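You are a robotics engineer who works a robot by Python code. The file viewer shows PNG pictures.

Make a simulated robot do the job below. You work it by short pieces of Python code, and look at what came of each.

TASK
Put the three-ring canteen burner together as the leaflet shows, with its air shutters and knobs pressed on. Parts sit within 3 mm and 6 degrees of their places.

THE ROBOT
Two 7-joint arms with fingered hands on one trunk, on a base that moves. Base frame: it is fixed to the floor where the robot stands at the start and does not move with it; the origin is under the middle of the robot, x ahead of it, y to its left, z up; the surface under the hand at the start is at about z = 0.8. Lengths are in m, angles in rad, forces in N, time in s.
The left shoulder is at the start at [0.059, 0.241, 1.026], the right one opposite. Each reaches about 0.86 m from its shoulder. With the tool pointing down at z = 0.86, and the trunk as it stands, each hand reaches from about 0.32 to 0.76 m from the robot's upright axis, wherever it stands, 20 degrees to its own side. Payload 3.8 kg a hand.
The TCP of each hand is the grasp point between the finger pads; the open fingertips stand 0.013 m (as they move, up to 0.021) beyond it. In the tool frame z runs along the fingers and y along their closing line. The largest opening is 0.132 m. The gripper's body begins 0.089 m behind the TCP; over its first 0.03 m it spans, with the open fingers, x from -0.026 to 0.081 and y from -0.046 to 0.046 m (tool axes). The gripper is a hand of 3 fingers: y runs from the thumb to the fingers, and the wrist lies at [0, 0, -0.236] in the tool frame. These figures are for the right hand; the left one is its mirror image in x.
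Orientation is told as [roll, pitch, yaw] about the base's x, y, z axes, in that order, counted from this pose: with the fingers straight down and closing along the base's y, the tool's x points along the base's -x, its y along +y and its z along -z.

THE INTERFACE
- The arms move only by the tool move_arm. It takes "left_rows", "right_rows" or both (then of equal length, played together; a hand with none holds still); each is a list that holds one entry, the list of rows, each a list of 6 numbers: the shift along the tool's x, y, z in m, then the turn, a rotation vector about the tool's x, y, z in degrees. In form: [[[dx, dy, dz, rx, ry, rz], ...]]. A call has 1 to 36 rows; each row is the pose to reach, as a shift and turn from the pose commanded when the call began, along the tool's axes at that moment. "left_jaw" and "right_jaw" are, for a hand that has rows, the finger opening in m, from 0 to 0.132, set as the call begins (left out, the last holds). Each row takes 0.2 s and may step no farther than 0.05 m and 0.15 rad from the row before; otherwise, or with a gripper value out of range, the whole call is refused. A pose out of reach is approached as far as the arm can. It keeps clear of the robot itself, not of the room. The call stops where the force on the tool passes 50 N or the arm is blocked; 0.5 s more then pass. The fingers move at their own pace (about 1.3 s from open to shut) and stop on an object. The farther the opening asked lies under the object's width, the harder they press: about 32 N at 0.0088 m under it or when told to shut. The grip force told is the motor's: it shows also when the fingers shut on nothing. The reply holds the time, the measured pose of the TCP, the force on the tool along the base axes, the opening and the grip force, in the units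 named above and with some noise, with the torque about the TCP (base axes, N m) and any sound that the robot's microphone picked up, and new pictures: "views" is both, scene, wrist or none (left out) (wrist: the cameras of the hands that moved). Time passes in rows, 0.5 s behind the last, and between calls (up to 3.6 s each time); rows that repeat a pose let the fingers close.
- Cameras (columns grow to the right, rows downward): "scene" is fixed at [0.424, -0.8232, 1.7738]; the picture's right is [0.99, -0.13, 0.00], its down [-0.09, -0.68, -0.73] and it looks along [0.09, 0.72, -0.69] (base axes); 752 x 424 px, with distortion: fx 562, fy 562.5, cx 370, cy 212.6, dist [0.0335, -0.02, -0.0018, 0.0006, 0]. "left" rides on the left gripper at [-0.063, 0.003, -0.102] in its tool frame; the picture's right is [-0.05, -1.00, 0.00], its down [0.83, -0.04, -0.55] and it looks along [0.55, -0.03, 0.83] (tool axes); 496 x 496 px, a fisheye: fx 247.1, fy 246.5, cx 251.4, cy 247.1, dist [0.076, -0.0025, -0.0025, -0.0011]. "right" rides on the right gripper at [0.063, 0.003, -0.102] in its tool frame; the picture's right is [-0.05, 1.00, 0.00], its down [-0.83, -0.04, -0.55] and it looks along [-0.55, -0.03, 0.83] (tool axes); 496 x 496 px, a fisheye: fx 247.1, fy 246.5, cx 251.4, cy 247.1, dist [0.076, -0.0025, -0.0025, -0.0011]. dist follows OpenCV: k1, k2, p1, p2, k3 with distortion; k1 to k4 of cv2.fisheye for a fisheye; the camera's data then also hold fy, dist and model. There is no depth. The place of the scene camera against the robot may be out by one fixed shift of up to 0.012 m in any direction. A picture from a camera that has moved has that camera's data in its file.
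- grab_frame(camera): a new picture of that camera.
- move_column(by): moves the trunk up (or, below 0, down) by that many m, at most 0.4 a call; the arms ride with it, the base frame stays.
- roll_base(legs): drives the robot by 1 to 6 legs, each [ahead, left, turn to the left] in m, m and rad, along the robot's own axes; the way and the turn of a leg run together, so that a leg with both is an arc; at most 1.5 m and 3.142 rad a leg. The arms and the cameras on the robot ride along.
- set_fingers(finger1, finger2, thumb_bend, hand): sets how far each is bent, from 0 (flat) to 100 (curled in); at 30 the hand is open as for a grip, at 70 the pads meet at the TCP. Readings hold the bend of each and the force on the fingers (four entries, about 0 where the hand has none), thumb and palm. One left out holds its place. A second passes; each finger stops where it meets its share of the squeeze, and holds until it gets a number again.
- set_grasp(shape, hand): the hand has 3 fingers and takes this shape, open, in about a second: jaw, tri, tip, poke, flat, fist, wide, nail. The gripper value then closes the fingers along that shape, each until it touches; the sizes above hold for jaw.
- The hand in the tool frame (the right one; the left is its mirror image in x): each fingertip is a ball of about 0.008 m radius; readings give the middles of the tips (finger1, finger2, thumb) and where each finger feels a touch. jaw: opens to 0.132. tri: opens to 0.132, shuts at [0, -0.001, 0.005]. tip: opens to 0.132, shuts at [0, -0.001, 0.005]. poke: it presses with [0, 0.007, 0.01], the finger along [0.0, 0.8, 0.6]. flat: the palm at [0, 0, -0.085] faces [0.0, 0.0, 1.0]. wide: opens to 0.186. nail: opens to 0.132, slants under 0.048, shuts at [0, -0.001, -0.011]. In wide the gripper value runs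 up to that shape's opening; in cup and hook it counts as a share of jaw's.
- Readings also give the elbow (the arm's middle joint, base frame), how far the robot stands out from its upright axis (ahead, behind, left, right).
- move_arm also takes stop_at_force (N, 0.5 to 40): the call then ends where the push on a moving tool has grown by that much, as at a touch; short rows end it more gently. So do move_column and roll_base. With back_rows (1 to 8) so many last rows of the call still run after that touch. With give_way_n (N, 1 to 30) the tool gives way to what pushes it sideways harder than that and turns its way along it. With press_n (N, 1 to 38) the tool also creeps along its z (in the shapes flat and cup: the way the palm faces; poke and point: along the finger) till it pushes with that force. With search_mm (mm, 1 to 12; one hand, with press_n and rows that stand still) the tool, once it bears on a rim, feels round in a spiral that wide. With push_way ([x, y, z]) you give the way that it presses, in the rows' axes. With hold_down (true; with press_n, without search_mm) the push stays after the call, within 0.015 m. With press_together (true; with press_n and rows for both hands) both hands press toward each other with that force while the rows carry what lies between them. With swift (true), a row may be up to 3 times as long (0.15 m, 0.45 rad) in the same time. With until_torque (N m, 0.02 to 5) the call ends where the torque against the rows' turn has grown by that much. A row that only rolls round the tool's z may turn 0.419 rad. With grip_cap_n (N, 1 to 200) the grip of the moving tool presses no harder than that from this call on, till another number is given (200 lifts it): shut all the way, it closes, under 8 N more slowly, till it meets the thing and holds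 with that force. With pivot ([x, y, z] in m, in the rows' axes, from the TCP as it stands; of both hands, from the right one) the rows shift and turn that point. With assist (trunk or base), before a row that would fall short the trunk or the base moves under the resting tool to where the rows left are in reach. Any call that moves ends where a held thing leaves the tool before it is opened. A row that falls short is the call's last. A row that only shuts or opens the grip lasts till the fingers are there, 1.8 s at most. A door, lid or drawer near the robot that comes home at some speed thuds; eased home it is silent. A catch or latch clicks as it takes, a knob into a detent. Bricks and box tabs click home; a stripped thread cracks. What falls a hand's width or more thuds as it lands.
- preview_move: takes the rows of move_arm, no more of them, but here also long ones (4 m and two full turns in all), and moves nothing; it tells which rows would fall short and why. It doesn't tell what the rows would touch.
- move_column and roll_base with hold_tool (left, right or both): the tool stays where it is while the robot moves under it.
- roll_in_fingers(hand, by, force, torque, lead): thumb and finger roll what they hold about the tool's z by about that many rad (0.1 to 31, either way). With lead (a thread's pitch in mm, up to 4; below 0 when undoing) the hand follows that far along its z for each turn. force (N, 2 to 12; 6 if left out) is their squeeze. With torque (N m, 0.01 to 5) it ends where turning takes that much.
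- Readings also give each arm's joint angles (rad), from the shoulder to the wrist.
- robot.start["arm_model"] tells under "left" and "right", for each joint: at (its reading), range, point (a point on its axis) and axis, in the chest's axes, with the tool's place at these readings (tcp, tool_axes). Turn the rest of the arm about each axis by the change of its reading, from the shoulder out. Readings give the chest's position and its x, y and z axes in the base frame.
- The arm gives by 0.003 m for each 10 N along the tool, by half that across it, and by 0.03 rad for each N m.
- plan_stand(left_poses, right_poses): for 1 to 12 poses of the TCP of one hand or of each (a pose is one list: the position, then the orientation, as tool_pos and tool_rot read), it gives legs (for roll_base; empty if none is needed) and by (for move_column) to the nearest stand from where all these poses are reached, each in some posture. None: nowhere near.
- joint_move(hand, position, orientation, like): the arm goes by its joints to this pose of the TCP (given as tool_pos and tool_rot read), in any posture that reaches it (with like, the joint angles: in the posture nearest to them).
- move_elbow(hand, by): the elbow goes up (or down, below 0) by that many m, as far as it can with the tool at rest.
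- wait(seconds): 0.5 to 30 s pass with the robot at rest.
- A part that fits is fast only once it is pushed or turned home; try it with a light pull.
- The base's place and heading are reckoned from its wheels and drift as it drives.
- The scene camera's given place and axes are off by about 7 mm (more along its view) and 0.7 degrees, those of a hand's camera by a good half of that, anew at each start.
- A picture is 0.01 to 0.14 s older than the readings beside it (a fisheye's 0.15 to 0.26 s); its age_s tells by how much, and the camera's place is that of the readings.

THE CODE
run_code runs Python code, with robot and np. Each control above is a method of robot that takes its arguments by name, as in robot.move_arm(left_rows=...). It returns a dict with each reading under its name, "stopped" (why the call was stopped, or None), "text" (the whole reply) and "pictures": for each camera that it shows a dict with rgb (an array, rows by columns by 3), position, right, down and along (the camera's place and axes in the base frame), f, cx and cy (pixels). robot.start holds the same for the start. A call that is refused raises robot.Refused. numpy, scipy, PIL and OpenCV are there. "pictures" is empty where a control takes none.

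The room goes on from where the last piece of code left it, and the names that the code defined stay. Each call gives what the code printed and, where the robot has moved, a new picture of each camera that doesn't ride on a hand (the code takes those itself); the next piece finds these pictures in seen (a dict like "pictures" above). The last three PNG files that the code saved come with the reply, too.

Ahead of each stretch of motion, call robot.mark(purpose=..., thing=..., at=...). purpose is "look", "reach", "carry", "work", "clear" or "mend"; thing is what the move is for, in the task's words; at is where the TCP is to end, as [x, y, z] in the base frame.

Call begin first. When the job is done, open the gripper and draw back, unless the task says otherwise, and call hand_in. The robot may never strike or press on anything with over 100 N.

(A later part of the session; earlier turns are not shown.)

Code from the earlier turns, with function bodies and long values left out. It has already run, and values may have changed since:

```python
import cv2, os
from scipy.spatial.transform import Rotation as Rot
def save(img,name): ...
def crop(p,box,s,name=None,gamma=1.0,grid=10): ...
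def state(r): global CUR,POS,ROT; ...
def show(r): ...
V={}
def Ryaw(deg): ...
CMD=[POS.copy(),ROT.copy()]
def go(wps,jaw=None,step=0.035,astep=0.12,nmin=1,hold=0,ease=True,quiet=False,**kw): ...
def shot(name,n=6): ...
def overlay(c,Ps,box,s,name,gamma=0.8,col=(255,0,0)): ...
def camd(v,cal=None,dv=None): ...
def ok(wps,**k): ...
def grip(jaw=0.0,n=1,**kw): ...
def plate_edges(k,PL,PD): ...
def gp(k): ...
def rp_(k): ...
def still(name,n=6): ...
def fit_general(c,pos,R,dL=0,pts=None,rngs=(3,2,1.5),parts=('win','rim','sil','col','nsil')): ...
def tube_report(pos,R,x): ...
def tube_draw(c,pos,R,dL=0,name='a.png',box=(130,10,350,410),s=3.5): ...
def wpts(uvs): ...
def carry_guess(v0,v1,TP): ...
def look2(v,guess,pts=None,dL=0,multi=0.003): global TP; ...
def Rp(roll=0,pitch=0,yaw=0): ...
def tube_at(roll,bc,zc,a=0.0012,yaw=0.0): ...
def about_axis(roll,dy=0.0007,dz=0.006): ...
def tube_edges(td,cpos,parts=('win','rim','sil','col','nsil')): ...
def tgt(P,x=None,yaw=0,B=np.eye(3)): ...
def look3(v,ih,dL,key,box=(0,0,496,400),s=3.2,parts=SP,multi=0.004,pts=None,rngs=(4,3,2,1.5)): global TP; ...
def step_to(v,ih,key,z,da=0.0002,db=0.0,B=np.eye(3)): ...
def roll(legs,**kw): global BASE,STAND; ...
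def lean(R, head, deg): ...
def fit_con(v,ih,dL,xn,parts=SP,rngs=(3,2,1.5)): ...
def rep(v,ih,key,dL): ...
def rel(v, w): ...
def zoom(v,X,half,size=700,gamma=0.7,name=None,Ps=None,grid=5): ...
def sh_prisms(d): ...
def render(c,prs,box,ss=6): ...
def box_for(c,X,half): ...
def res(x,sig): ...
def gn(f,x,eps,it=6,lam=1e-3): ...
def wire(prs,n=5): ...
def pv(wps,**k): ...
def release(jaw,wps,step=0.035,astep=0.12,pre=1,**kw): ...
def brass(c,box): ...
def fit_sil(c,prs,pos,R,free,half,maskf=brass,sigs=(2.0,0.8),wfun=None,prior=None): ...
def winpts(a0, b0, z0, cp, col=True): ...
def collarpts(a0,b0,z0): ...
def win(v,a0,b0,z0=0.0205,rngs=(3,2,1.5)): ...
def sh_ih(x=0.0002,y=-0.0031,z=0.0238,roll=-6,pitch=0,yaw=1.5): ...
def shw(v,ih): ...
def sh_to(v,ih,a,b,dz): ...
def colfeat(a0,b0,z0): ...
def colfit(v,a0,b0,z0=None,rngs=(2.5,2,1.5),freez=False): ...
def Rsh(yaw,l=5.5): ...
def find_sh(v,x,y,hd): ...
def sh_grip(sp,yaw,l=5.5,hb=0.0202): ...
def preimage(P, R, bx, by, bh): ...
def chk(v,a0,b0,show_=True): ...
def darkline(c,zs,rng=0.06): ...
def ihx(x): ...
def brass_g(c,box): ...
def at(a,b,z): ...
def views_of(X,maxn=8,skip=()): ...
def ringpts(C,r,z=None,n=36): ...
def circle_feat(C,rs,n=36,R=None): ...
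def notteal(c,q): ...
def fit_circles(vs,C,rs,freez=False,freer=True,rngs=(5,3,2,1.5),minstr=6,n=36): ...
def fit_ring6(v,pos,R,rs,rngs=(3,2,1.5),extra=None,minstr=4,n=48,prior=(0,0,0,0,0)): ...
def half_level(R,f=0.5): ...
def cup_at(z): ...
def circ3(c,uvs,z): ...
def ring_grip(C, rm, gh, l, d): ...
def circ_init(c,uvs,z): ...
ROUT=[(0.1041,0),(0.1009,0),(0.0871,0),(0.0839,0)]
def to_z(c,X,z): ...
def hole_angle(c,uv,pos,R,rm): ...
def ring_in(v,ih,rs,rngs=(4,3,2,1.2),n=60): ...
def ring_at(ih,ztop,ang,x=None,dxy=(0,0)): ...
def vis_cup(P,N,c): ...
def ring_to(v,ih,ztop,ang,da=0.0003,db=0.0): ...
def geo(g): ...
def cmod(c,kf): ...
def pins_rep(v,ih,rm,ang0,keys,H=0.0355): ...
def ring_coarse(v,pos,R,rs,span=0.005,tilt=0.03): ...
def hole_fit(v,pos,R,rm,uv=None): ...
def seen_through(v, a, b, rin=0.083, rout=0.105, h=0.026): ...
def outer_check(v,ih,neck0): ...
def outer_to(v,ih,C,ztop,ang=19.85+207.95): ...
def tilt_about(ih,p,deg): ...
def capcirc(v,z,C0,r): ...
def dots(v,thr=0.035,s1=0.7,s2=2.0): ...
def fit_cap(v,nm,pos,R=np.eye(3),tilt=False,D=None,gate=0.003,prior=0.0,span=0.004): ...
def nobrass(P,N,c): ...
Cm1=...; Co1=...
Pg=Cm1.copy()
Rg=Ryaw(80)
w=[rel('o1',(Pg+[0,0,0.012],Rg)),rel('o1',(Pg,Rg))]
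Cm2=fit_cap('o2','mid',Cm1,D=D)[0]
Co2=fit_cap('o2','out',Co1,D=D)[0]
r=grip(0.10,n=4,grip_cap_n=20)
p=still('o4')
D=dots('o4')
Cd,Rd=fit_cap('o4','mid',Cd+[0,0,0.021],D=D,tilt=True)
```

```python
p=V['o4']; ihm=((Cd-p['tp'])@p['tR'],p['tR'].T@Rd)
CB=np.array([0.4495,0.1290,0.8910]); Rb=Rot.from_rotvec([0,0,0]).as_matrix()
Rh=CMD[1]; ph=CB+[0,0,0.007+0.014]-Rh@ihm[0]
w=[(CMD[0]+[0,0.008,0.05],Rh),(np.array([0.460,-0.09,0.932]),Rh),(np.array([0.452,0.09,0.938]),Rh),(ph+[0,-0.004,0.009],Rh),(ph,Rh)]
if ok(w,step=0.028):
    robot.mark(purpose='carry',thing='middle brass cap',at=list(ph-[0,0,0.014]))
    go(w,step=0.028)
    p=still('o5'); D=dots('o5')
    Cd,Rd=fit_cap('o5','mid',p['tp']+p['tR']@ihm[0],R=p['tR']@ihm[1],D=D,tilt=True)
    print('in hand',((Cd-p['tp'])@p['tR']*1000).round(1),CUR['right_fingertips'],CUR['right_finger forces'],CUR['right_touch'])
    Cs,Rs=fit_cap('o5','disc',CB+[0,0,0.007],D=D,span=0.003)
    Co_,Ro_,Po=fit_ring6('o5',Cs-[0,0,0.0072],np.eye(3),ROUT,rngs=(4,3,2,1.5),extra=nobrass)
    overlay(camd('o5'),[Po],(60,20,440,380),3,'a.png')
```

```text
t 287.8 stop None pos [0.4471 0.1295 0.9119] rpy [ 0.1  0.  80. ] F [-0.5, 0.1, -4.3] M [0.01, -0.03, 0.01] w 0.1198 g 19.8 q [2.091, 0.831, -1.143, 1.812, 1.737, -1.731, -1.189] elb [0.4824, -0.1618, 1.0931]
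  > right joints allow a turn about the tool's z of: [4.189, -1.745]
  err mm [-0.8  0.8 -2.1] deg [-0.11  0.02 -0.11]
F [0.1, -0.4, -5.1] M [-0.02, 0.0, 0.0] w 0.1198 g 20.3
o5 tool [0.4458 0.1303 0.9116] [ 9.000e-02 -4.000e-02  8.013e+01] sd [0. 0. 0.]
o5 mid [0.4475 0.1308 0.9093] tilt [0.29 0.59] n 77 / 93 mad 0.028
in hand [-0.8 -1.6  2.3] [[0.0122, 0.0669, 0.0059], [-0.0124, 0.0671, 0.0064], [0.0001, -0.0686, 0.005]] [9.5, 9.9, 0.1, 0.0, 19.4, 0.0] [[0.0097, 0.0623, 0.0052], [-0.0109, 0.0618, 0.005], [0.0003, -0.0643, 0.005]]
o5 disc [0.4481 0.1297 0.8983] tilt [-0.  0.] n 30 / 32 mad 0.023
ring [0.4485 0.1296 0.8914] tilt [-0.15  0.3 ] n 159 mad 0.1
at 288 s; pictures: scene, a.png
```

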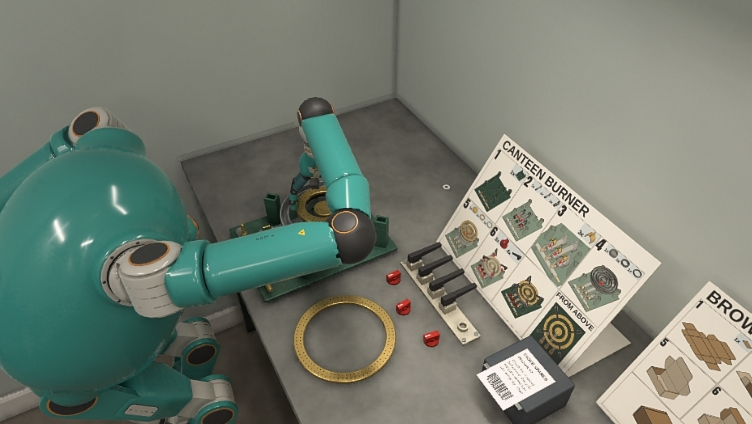

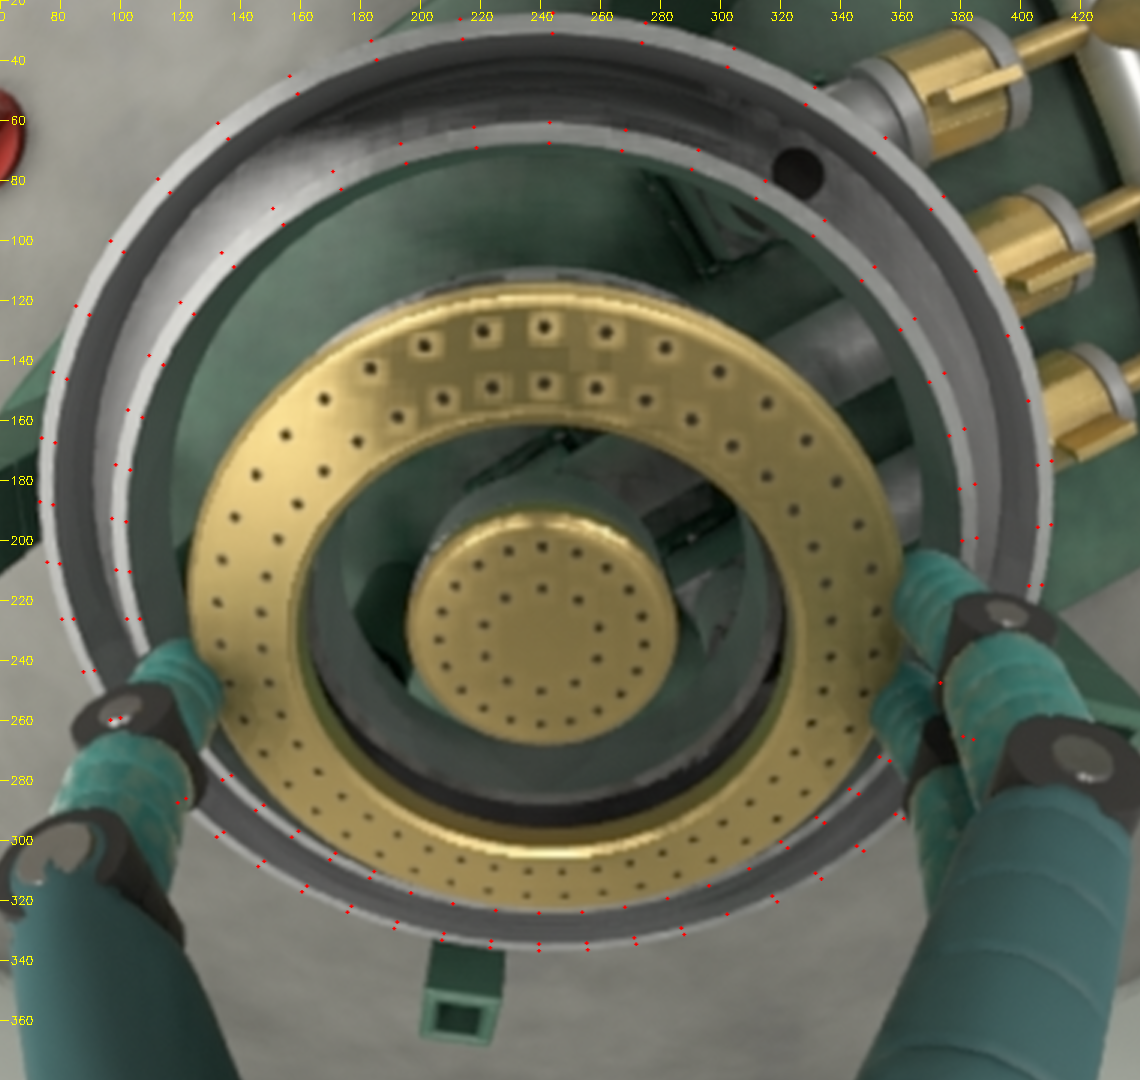

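```python
d=Co_+[0,0.0001,0]-Cd
w=[(CMD[0]+[d[0],d[1],-0.004],CMD[1]),(CMD[0]+[d[0],d[1],-0.0145],CMD[1])]
r=go(w,step=0.003,ease=False,stop_at_force=5)
p=still('o6'); D=dots('o6')
Cd,Rd=fit_cap('o6','mid',p['tp']+p['tR']@ihm[0],R=p['tR']@ihm[1],D=D,tilt=True)
print('in hand',((Cd-p['tp'])@p['tR']*1000).round(1),CUR['right_fingertips'],CUR['right_finger forces'],CUR['right_touch'],CUR['right_mean force'])
Cs,Rs=fit_cap('o6','disc',Cs,D=D,span=0.003)
Co_,Ro_,Po=fit_ring6('o6',Cs-[0,0,0.0072],np.eye(3),ROUT,rngs=(4,3,2,1.5),extra=nobrass)
print('cap - ring',((Cd-Co_)*1000).round(1))
crop(p,(70,60,420,360),3.5,'a.png',0.8,20);
```

```text
t 290.0 stop stopped in row 5 (right hand): the force on the tool changed by as much as was asked; the commanded pose now lies on the row's line, as far along as the tool got pos [0.4504 0.1286 0.9   ] rpy [-0.1 -0.1 80. ] F [0.2, 0.5, -3.5] M [-0.01, -0.09, 0.01] w 0.1195 g 19.5 q [2.068, 0.834, -1.148, 1.824, 1.714, -1.717, -1.19] elb [0.4781, -0.1641, 1.0884]
  > right joints allow a turn about the tool's z of: [4.189, -1.745]
  > stopped in row 5 (right hand): the force on the tool changed by as much as was asked; the commanded pose now lies on the row's line, as far along as the tool got
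F [-0.5, -0.3, -3.1] M [-0.03, -0.11, -0.03] w 0.1195 g 20.4
o6 tool [0.449  0.1285 0.9006] [-0.1  -0.09 80.2 ] sd [0. 0. 0.]
o6 mid [0.4509 0.129  0.8985] tilt [-0.1   0.42] n 78 / 100 mad 0.033
in hand [-0.8 -1.8  2.1] [[0.0119, 0.0658, 0.0061], [-0.0118, 0.0657, 0.0055], [-0.0004, -0.0699, 0.0054]] [9.7, 10.0, 0.1, 0.1, 19.6, 0.0] [[0.0102, 0.0616, 0.0052], [-0.0112, 0.0614, 0.0048], [0.0004, -0.0648, 0.0049]] [0.11, -0.15, -2.82]
o6 disc [0.4499 0.1297 0.8982] tilt [-0.  0.] n 30 / 32 mad 0.039
ring [0.4503 0.1296 0.8912] tilt [-0.16  0.26] n 162 mad 0.09
cap - ring [ 0.6 -0.6  7.3]
at 291 s; pictures: scene, a.png
```

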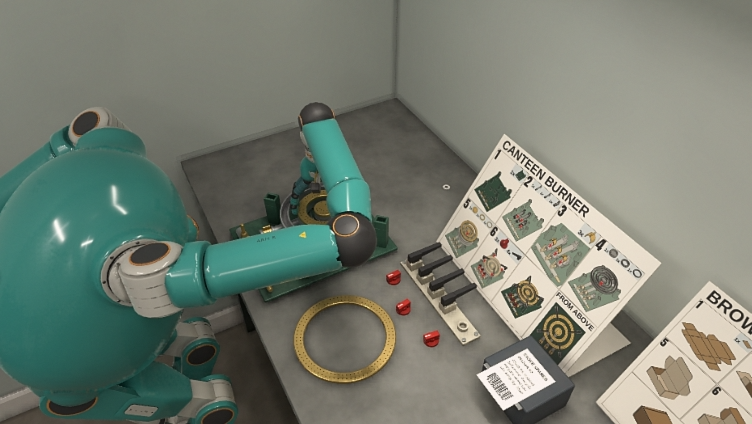

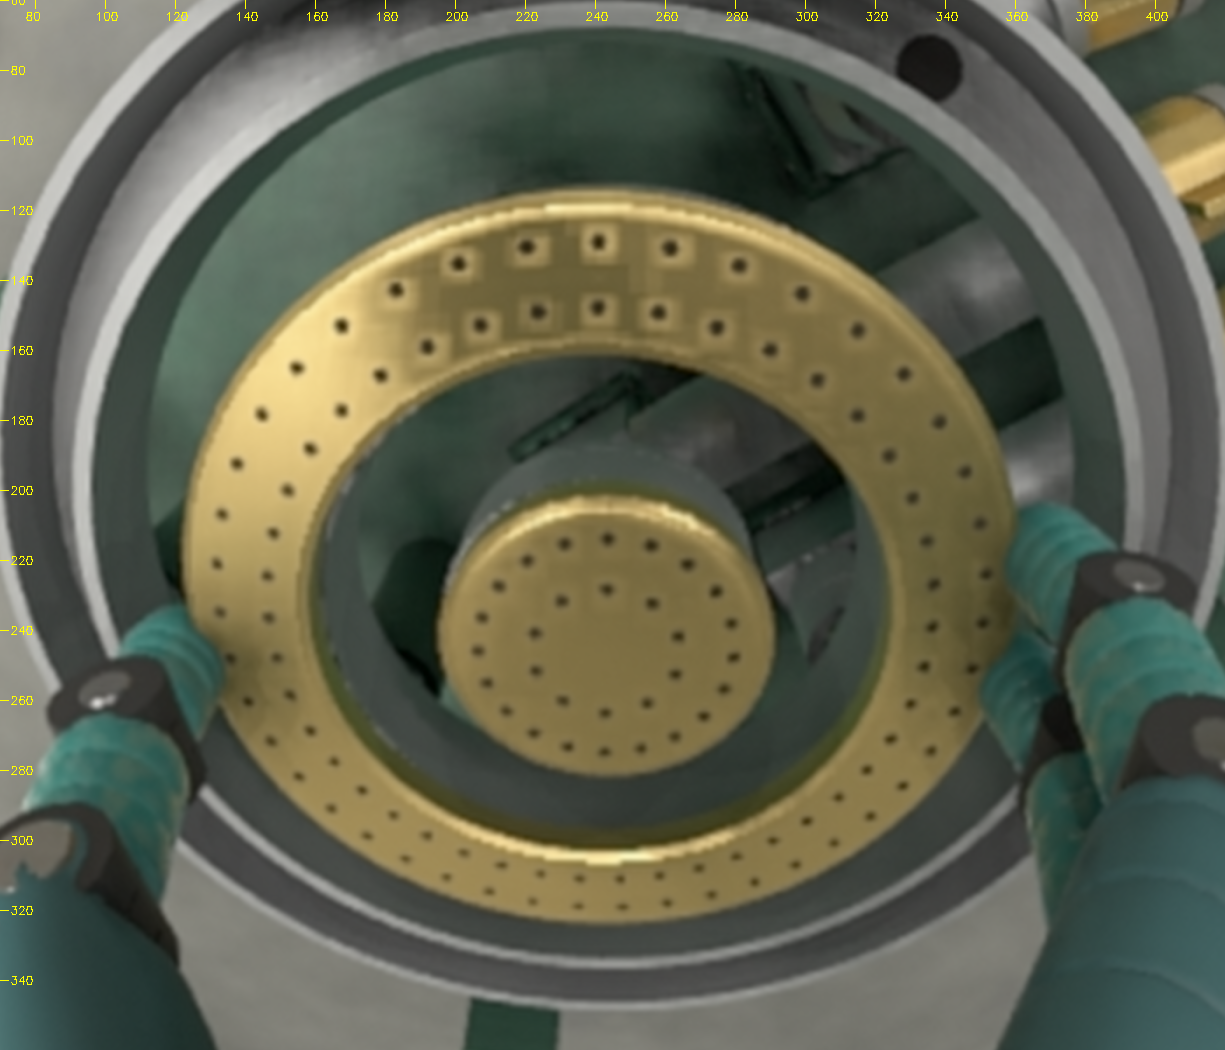

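```python
robot.mark(purpose='clear',thing='middle brass cap',at=list(CMD[0]+[0,0,0.04]))
r=release(0.128,[(CMD[0]+[0,0,0.014],CMD[1]),(CMD[0]+[0.001,-0.008,0.04],CMD[1])],pre=2,grip_cap_n=200)
robot.mark(purpose='reach',thing='outer brass cap',at=[0.4627,-0.164,0.813])
r=robot.set_grasp(shape='wide',hand='right'); show(r); print(r['right_fingertips'])
p=shot('o7'); D=dots('o7')
Co_,Ro_,Po=fit_ring6('o7',Co_,np.eye(3),ROUT,rngs=(4,3,2,1.5),extra=nobrass)
Cs,Rs=fit_cap('o7','disc',Co_+[0,0,0.007],D=D,tilt=True)
Cd,Rd=fit_cap('o7','mid',Co_+[0,0,0.007],D=D,tilt=True)
print('disc, mid - ring',((Cs-Co_)*1000).round(1),((Cd-Co_)*1000).round(1))
save(cv2.resize(p['rgb'],None,fx=2,fy=2,interpolation=cv2.INTER_CUBIC).clip(0,255).astype(np.uint8),'a.png')
```

```text
t 292.4 stop None pos [0.4506 0.1207 0.941 ] rpy [ 0.1 -0.1 80.2] F [0.4, -0.1, 0.0] M [0.0, 0.02, -0.02] w 0.127 g 0.1 q [2.121, 0.859, -1.1, 1.805, 1.782, -1.78, -1.201] elb [0.4801, -0.168, 1.1061]
  > right joints allow a turn about the tool's z of: [4.363, -1.745]
t 293.3 stop None pos [0.4505 0.1209 0.9408] rpy [ 0.1 -0.1 80.2] F [0.0, 0.3, -0.6] M [0.02, 0.01, 0.0] w 0.1855 g 0.1 q [2.122, 0.857, -1.1, 1.805, 1.782, -1.78, -1.199] elb [0.4801, -0.168, 1.1061]
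[[0.0114, 0.1028, -0.0123], [-0.0121, 0.1028, -0.0122], [0.0001, -0.1014, -0.015]]
o7 tool [0.4495 0.1208 0.9406] [-2.00e-02 -4.00e-02  8.01e+01] sd [0. 0. 0.]
ring [0.451  0.1293 0.8912] tilt [-0.2   0.44] n 187 mad 0.1
o7 disc [0.4505 0.1293 0.8984] tilt [-0.49  0.62] n 30 / 30 mad 0.047
o7 mid [0.4515 0.1287 0.8985] tilt [-0.16  0.61] n 86 / 102 mad 0.037
disc, mid - ring [-0.5 -0.   7.2] [ 0.5 -0.6  7.3]
at 293 s; pictures: scene, a.png
```

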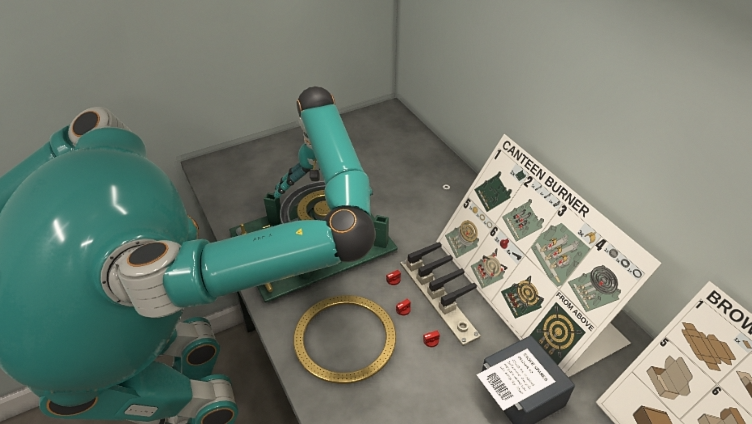

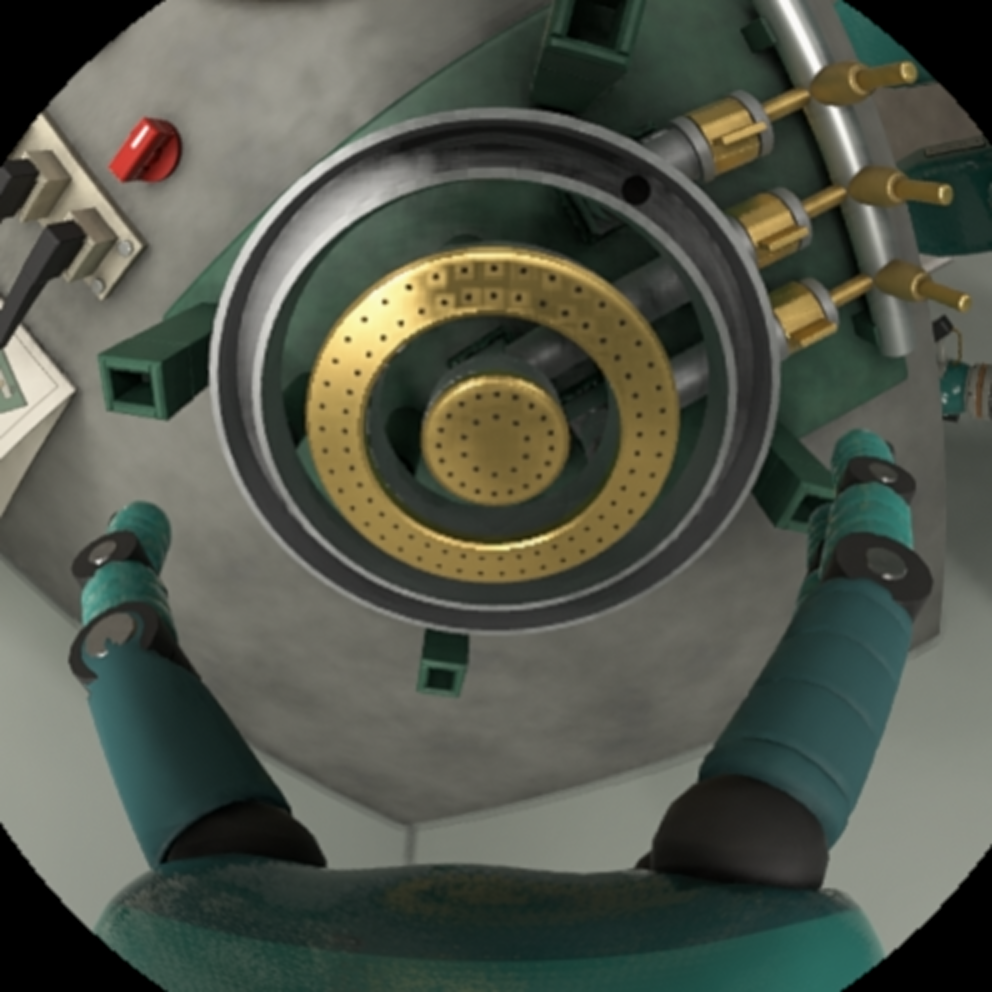

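```python
Cout=np.array([0.4627,-0.164,0.8112])
Rg=Ryaw(80); ph=Cout.copy(); ph[2]=0.833
w=[(np.array([0.455,0.02,0.942]),Rg),(np.array([0.461,-0.105,0.915]),Rg),(ph+[0,0.004,0.03],Rg),(ph,Rg)]
if ok(w):
    go(w,jaw=0.128)
    p=still('p1'); D=dots('p1')
    Co1=fit_cap('p1','out',Cout,D=D)[0]
    print(p['tips'],'in hand',((Co1-p['tp'])@p['tR']*1000).round(1))
    save(cv2.resize(p['rgb'],None,fx=2,fy=2,interpolation=cv2.INTER_CUBIC).clip(0,255).astype(np.uint8),'a.png')
```

```text
t 295.9 stop None pos [ 0.4592 -0.1651  0.8326] rpy [ 0.1 -0.1 80.3] F [0.6, 0.2, -0.4] M [0.0, 0.02, 0.0] w 0.1293 g 0.1 q [1.497, 1.792, -0.988, 2.316, 1.714, -1.401, -1.714] elb [0.3397, -0.4345, 1.1138]
  > right joints allow a turn about the tool's z of: [4.712, -1.222]
  err mm [-3.5 -1.1 -0.4] deg [0.12 0.04 0.27]
F [0.9, 0.5, -0.1] M [0.02, 0.0, 0.01] w 0.1293 g 0.1
p1 tool [ 0.4584 -0.1646  0.8339] [ 9.000e-02 -2.000e-02  8.013e+01] sd [0. 0. 0.]
p1 out [ 0.4633 -0.164   0.8107] tilt [-0.  0.] n 120 / 130 mad 0.134
[[ 0.0116  0.0728  0.0052]
 [-0.0122  0.0711  0.0064]
 [-0.0003 -0.0728  0.0043]] in hand [-1.4 -4.7 23.2]
at 296 s; pictures: scene, a.png
```

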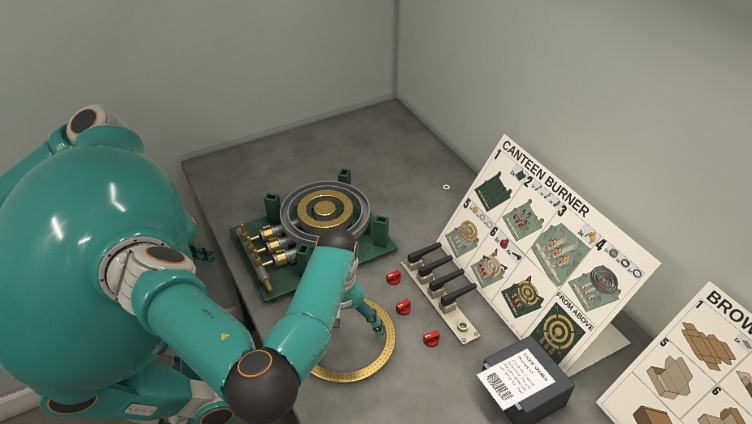

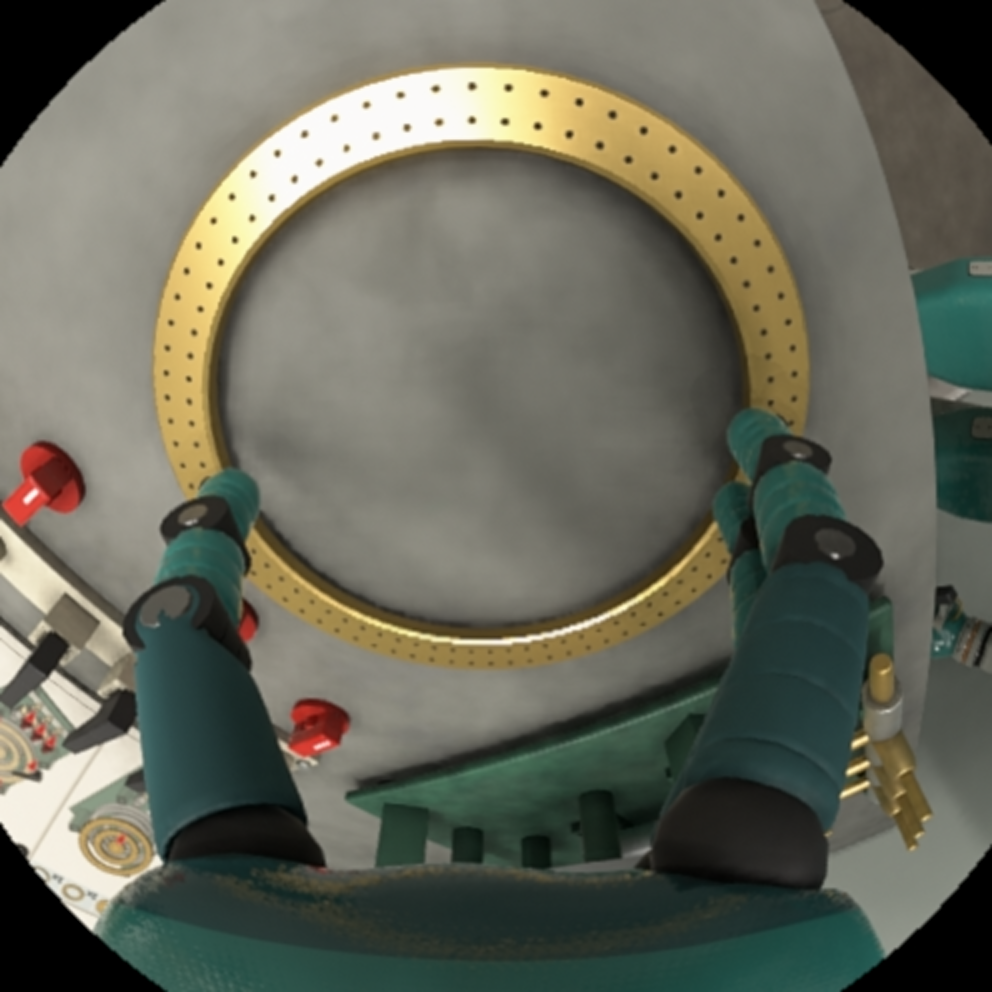

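```python
Pg=Co1.copy(); Pg[2]=0.8110; Pg[0]-=0.0005
w=[rel('p1',(Pg+[0,0,0.014],Rg)),rel('p1',(Pg,Rg))]
r=go(w,step=0.005,ease=False,stop_at_force=5)
print(r['right_finger forces'],r['right_fingertips'],r.get('right_touch'))
p=shot('p2'); D=dots('p2')
Co2=fit_cap('p2','out',Co1,D=D)[0]
print('in hand',((Co2-p['tp'])@p['tR']*1000).round(1))
```

```text
t 297.9 stop None pos [ 0.4646 -0.1622  0.8125] rpy [ 0.1  0.1 79.8] F [-0.4, 0.5, 2.8] M [-0.03, 0.0, -0.01] w 0.1293 g 0.1 q [1.459, 1.752, -1.011, 2.295, 1.651, -1.375, -1.7] elb [0.3486, -0.4318, 1.1055]
  > right joints allow a turn about the tool's z of: [4.712, -1.222]
  err mm [-2.5  1.2  2.4] deg [-0.07  0.16 -0.11]
[0.6, 0.9, 0.0, 0.1, 1.6, 0.0] [[0.0116, 0.0728, 0.0052], [-0.0122, 0.0711, 0.0064], [-0.0003, -0.0728, 0.0043]] [[0.0108, 0.0728, 0.0135], [-0.0119, 0.0716, 0.0127], [-0.0002, -0.0763, 0.0104]]
p2 tool [ 0.4635 -0.1634  0.8129] [1.000e-02 2.600e-01 7.971e+01] sd [0. 0. 0.]
p2 out [ 0.4625 -0.1638  0.8115] tilt [-0.  0.] n 115 / 127 mad 0.15
in hand [0.6 0.9 1.4]
at 298 s; pictures: scene
```

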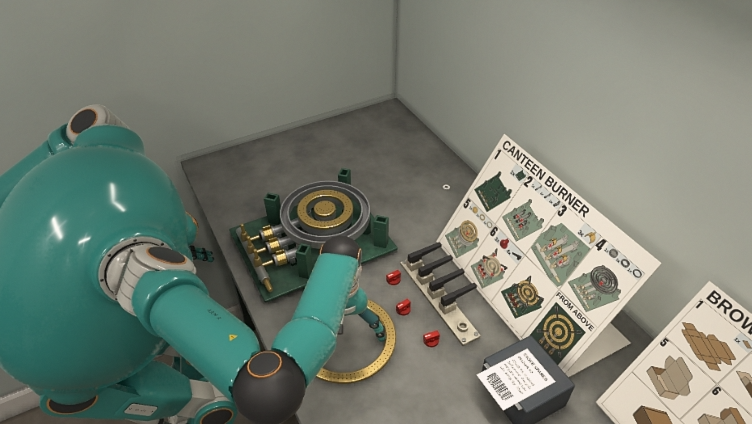

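```python
r=grip(0.142,n=3); print(r['right_touch'],r['right_bend'])
p=shot('p3'); D=dots('p3')
Cd,Rd=fit_cap('p3','out',Co2,D=D,tilt=True)
print('in hand',((Cd-p['tp'])@p['tR']*1000).round(1))
crop(p,(50,120,440,360),3,'a.png',0.9,20);
```

```text
t 303.6 stop None pos [ 0.4653 -0.1631  0.8107] rpy [-0.3  0.2 79.8] F [1.9, -1.0, 1.2] M [-0.02, -0.19, 0.03] w 0.135 g 0.0 q [1.457, 1.754, -1.012, 2.299, 1.641, -1.374, -1.696] elb [0.3486, -0.4318, 1.1055]
  > right joints allow a turn about the tool's z of: [4.712, -1.222]
  tips [[0.0119, 0.0792, 0.0035], [-0.0116, 0.0787, 0.002], [-0.0001, -0.0717, 0.0035]] [3.5, 5.2, 0.0, 0.1, 7.2, 0.0]
[[0.013, 0.0867, 0.0029], [-0.0163, 0.0856, 0.0022], [-0.0031, -0.0791, 0.0043]] [25.0, 26.0, 31.0]
p3 tool [ 0.4651 -0.1634  0.8124] [-0.35  0.24 79.8 ] sd [0. 0. 0.]
p3 out [ 0.4628 -0.1628  0.812 ] tilt [-0.07  0.4 ] n 117 / 127 mad 0.034
in hand [-0.1  2.4  0.4]
at 305 s; pictures: scene, a.png
```

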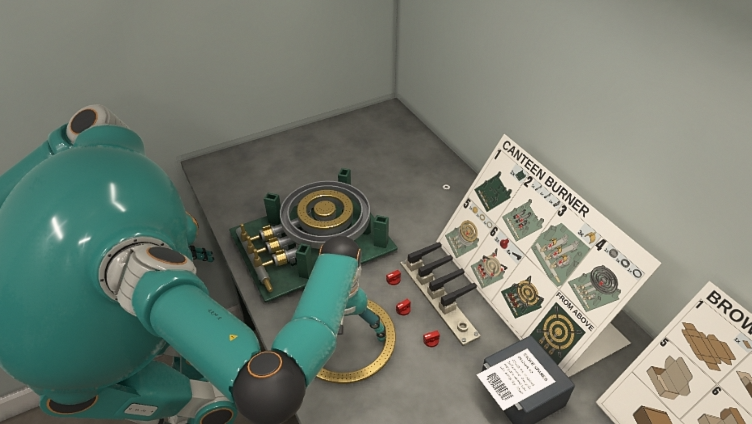

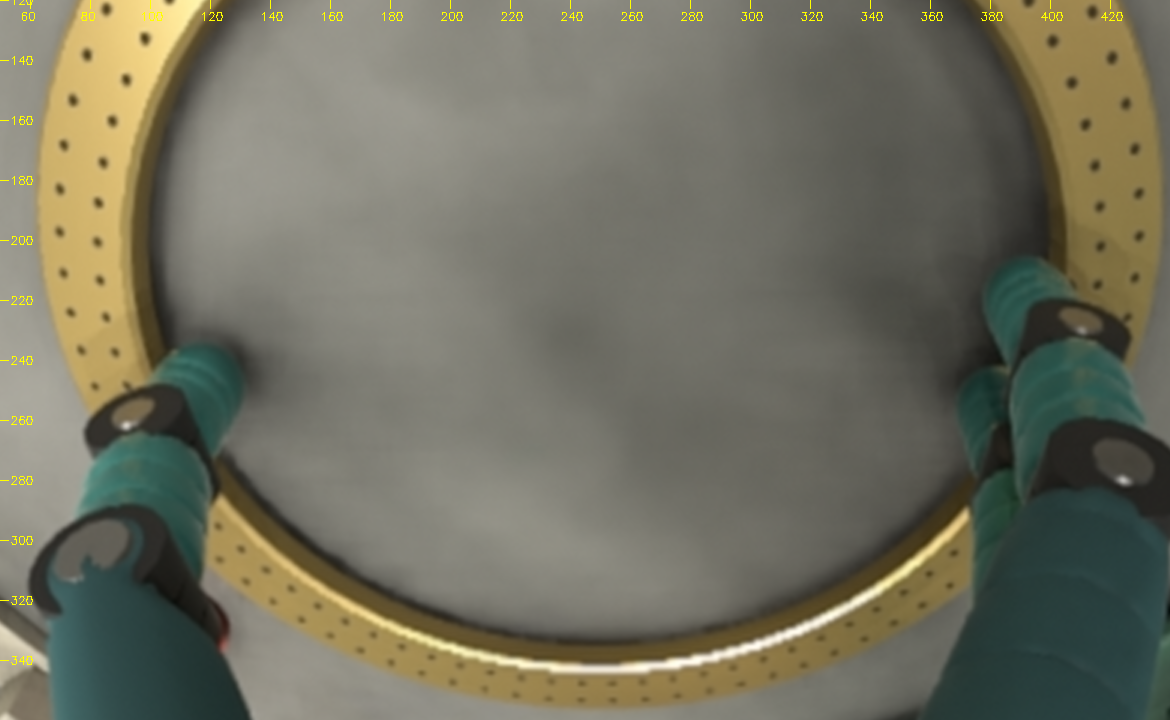

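```python
r=go([(CMD[0]-[0,0,0.001],lean(CMD[1],170,0.8))],jaw=0.149,nmin=3,ease=False); print(r['right_fingertips'],r['right_finger forces'],r['right_touch'],r['right_bend'])
p=still('p4'); D=dots('p4'); r=CUR; print(r['right_fingertips'],r['right_finger forces'],r['right_touch'],r['right_bend'],r['right_mean force'])
Cd,Rd=fit_cap('p4','out',Cd,D=D,tilt=True)
print('in hand',((Cd-p['tp'])@p['tR']*1000).round(1))
crop(p,(50,120,440,360),3,'a.png',0.9,20);
```

```text
t 308.5 stop None pos [ 0.4667 -0.163   0.8116] rpy [-1.   0.2 79.9] F [3.7, -1.3, 2.1] M [-0.01, -0.22, -0.03] w 0.1372 g 0.1 q [1.456, 1.754, -1.012, 2.307, 1.628, -1.37, -1.688] elb [0.3486, -0.4318, 1.1055]
  > right joints allow a turn about the tool's z of: [4.538, -1.222]
  err mm [-0.4  0.4  2.5] deg [-0.17 -0.05  0.  ]
[[0.0115, 0.0811, 0.0013], [-0.0119, 0.0809, 0.001], [0.0, -0.0702, 0.0029]] [4.8, 10.9, 0.0, 0.0, 12.2, 0.0] [[0.0123, 0.0888, 0.0011], [-0.0152, 0.0876, 0.0003], [-0.0038, -0.078, 0.0044]] [24.0, 24.0, 32.0]
F [4.0, -2.0, 2.8] M [-0.02, -0.28, 0.02] w 0.1381 g 0.1
p4 tool [ 0.4642 -0.1637  0.8115] [-1.11  0.38 79.82] sd [0.0008 0.001  0.0007]
[[0.0113, 0.0818, 0.0005], [-0.0119, 0.0809, 0.001], [0.0, -0.0698, 0.0032]] [4.8, 11.3, 0.0, 0.0, 12.9, 0.1] [[0.0127, 0.0885, -0.0001], [-0.0163, 0.0883, 0.0012], [-0.0044, -0.0775, 0.0037]] [23.0, 23.0, 32.0] [3.38, -1.51, 2.38]
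p4 out [ 0.4592 -0.1625  0.8114] tilt [0.01 0.46] n 114 / 123 mad 0.028
in hand [-0.3  5.2  0. ]
at 311 s; pictures: scene, a.png
```

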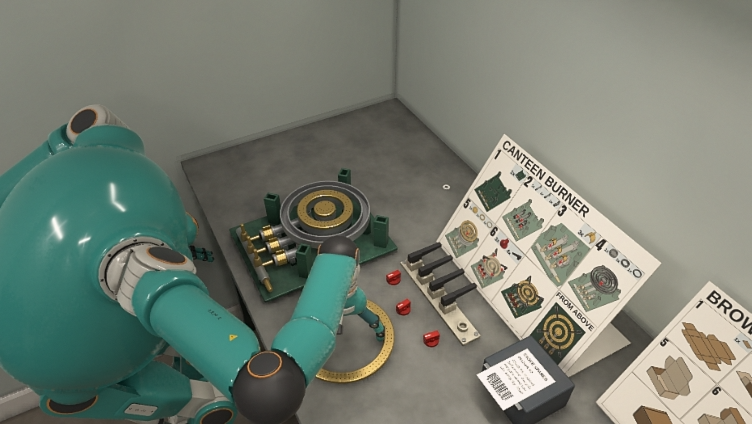

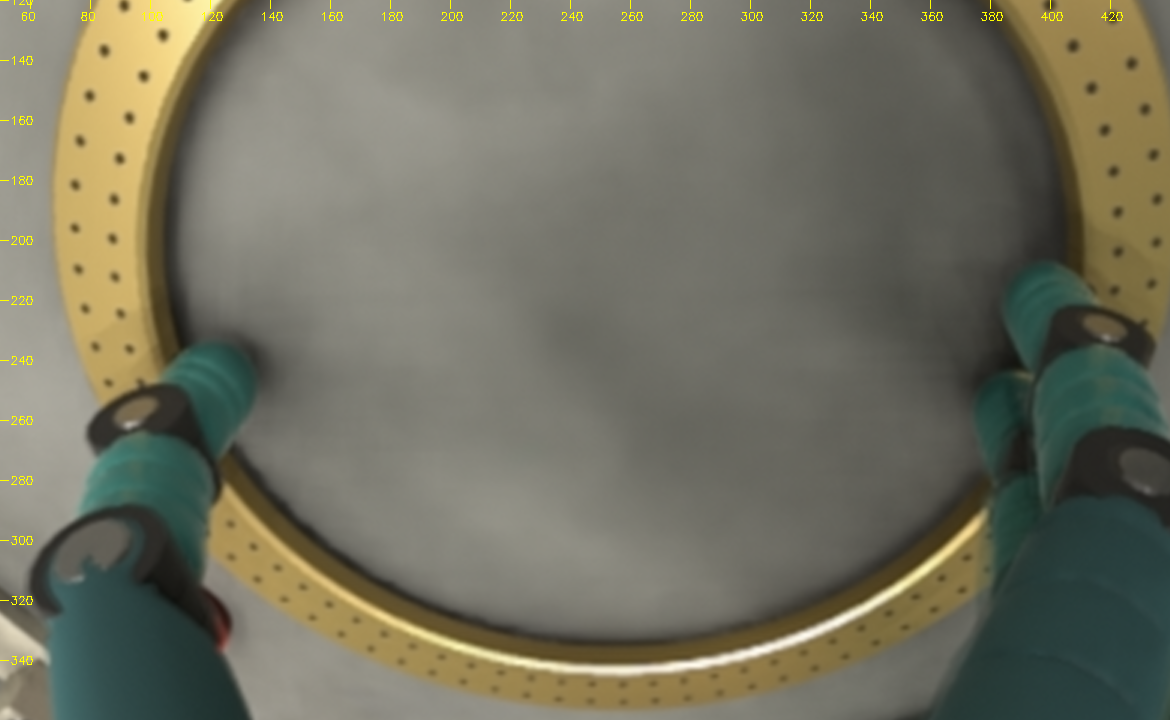

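```python
robot.mark(purpose='carry',thing='outer brass cap',at=[0.4497,0.1297,0.90])
r=go([(CMD[0]+[0,0,0.014],CMD[1])],nmin=4); print(r['right_fingertips'],r['right_finger forces'],r.get('right_touch'),r['right_bend'])
p=still('p5'); D=dots('p5'); r=CUR; print(r['right_fingertips'],r['right_finger forces'],r.get('right_touch'),r['right_bend'],r['right_mean force'])
Cd,Rd=fit_cap('p5','out',Cd+[0,0,0.006],D=D,tilt=True,span=0.006)
print('in hand',((Cd-p['tp'])@p['tR']*1000).round(1))
crop(p,(50,120,440,360),3,'a.png',0.9,20);
```

```text
t 312.5 stop None pos [ 0.4648 -0.1667  0.8225] rpy [-0.7  0.3 79.9] F [0.1, 0.7, -8.0] M [-0.01, -0.02, 0.02] w 0.1382 g 0.2 q [1.471, 1.77, -0.995, 2.311, 1.662, -1.391, -1.695] elb [0.3453, -0.4313, 1.1096]
  > right joints allow a turn about the tool's z of: [4.712, -1.222]
  err mm [-2.3 -3.3 -0.6] deg [-0.24  0.19  0.  ]
[[0.0113, 0.0818, 0.0005], [-0.0119, 0.0809, 0.001], [0.0, -0.0698, 0.0032]] [8.2, 13.4, 0.0, 0.1, 21.6, 0.1] [[0.0164, 0.0887, 0.0042], [-0.0157, 0.0881, 0.0022], [-0.0039, -0.0781, 0.0042]] [23.0, 23.0, 32.0]
F [0.1, -1.0, -8.4] M [-0.03, -0.05, 0.0] w 0.1362 g 0.0
p5 tool [ 0.4623 -0.1653  0.8211] [-0.78  0.47 79.81] sd [0.     0.0001 0.0001]
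[[0.0119, 0.0815, 0.0008], [-0.0119, 0.0825, 0.0011], [0.0, -0.0698, 0.0032]] [8.9, 14.9, 0.1, 0.0, 23.5, 0.0] [[0.0164, 0.0892, 0.0052], [-0.0155, 0.0893, 0.0029], [-0.0035, -0.0778, 0.0056]] [23.0, 23.0, 32.0] [0.04, 0.19, -8.68]
p5 out [ 0.4578 -0.1638  0.8197] tilt [-1.25 -4.1 ] n 103 / 103 mad 0.034
in hand [-0.7  4.7  1.4]
at 315 s; pictures: scene, a.png
```

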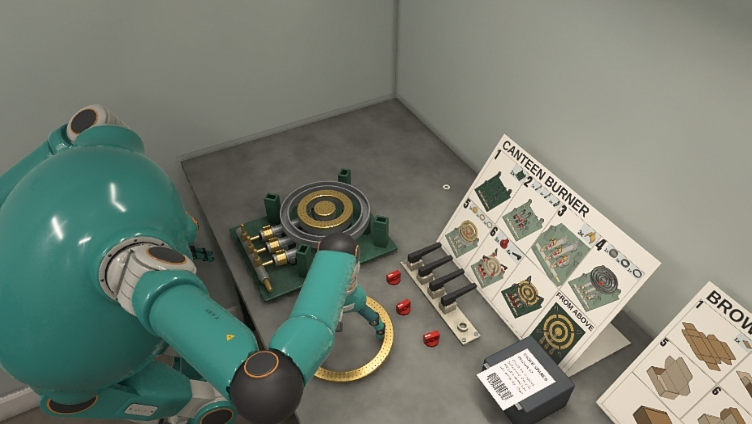

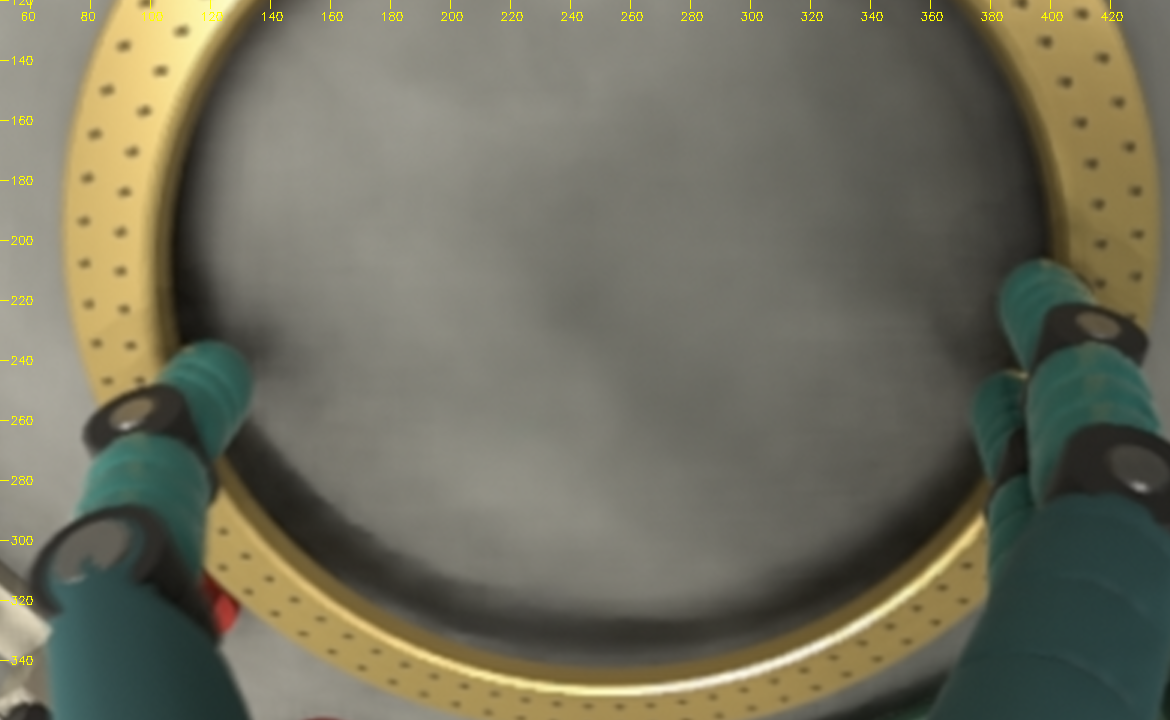

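```python
p=still('p6'); D=dots('p6'); r=CUR; print(r['right_fingertips'],r['right_finger forces'],r.get('right_touch'),r['right_bend'],r['right_mean force'],r['time_s'])
Cd,Rd=fit_cap('p6','out',Cd,R=Rd,D=D,tilt=True,span=0.004)
print('in hand',((Cd-p['tp'])@p['tR']*1000).round(1))
crop(p,(50,20,440,380),3,'a.png',0.9,20);
```

```text
F [-0.2, -0.2, -0.5] M [-0.02, -0.04, 0.01] w 0.1458 g 0.1
p6 tool [ 0.4634 -0.1654  0.825 ] [-0.73  0.38 79.75] sd [0. 0. 0.]
[[0.0117, 0.0883, -0.0031], [-0.0121, 0.091, -0.0026], [0.0003, -0.0891, -0.0051]] [0.0, 0.1, 0.0, 0.0, 0.0, 0.0] None [17.0, 12.0, 12.0] [0.22, -0.33, -0.14] 315.1
p6 out [ 0.4537 -0.1621  0.8118] tilt [0.03 0.46] n 94 / 97 mad 0.031
in hand [-1.7 10.3 13.1]
at 315 s; pictures: scene, a.png
```

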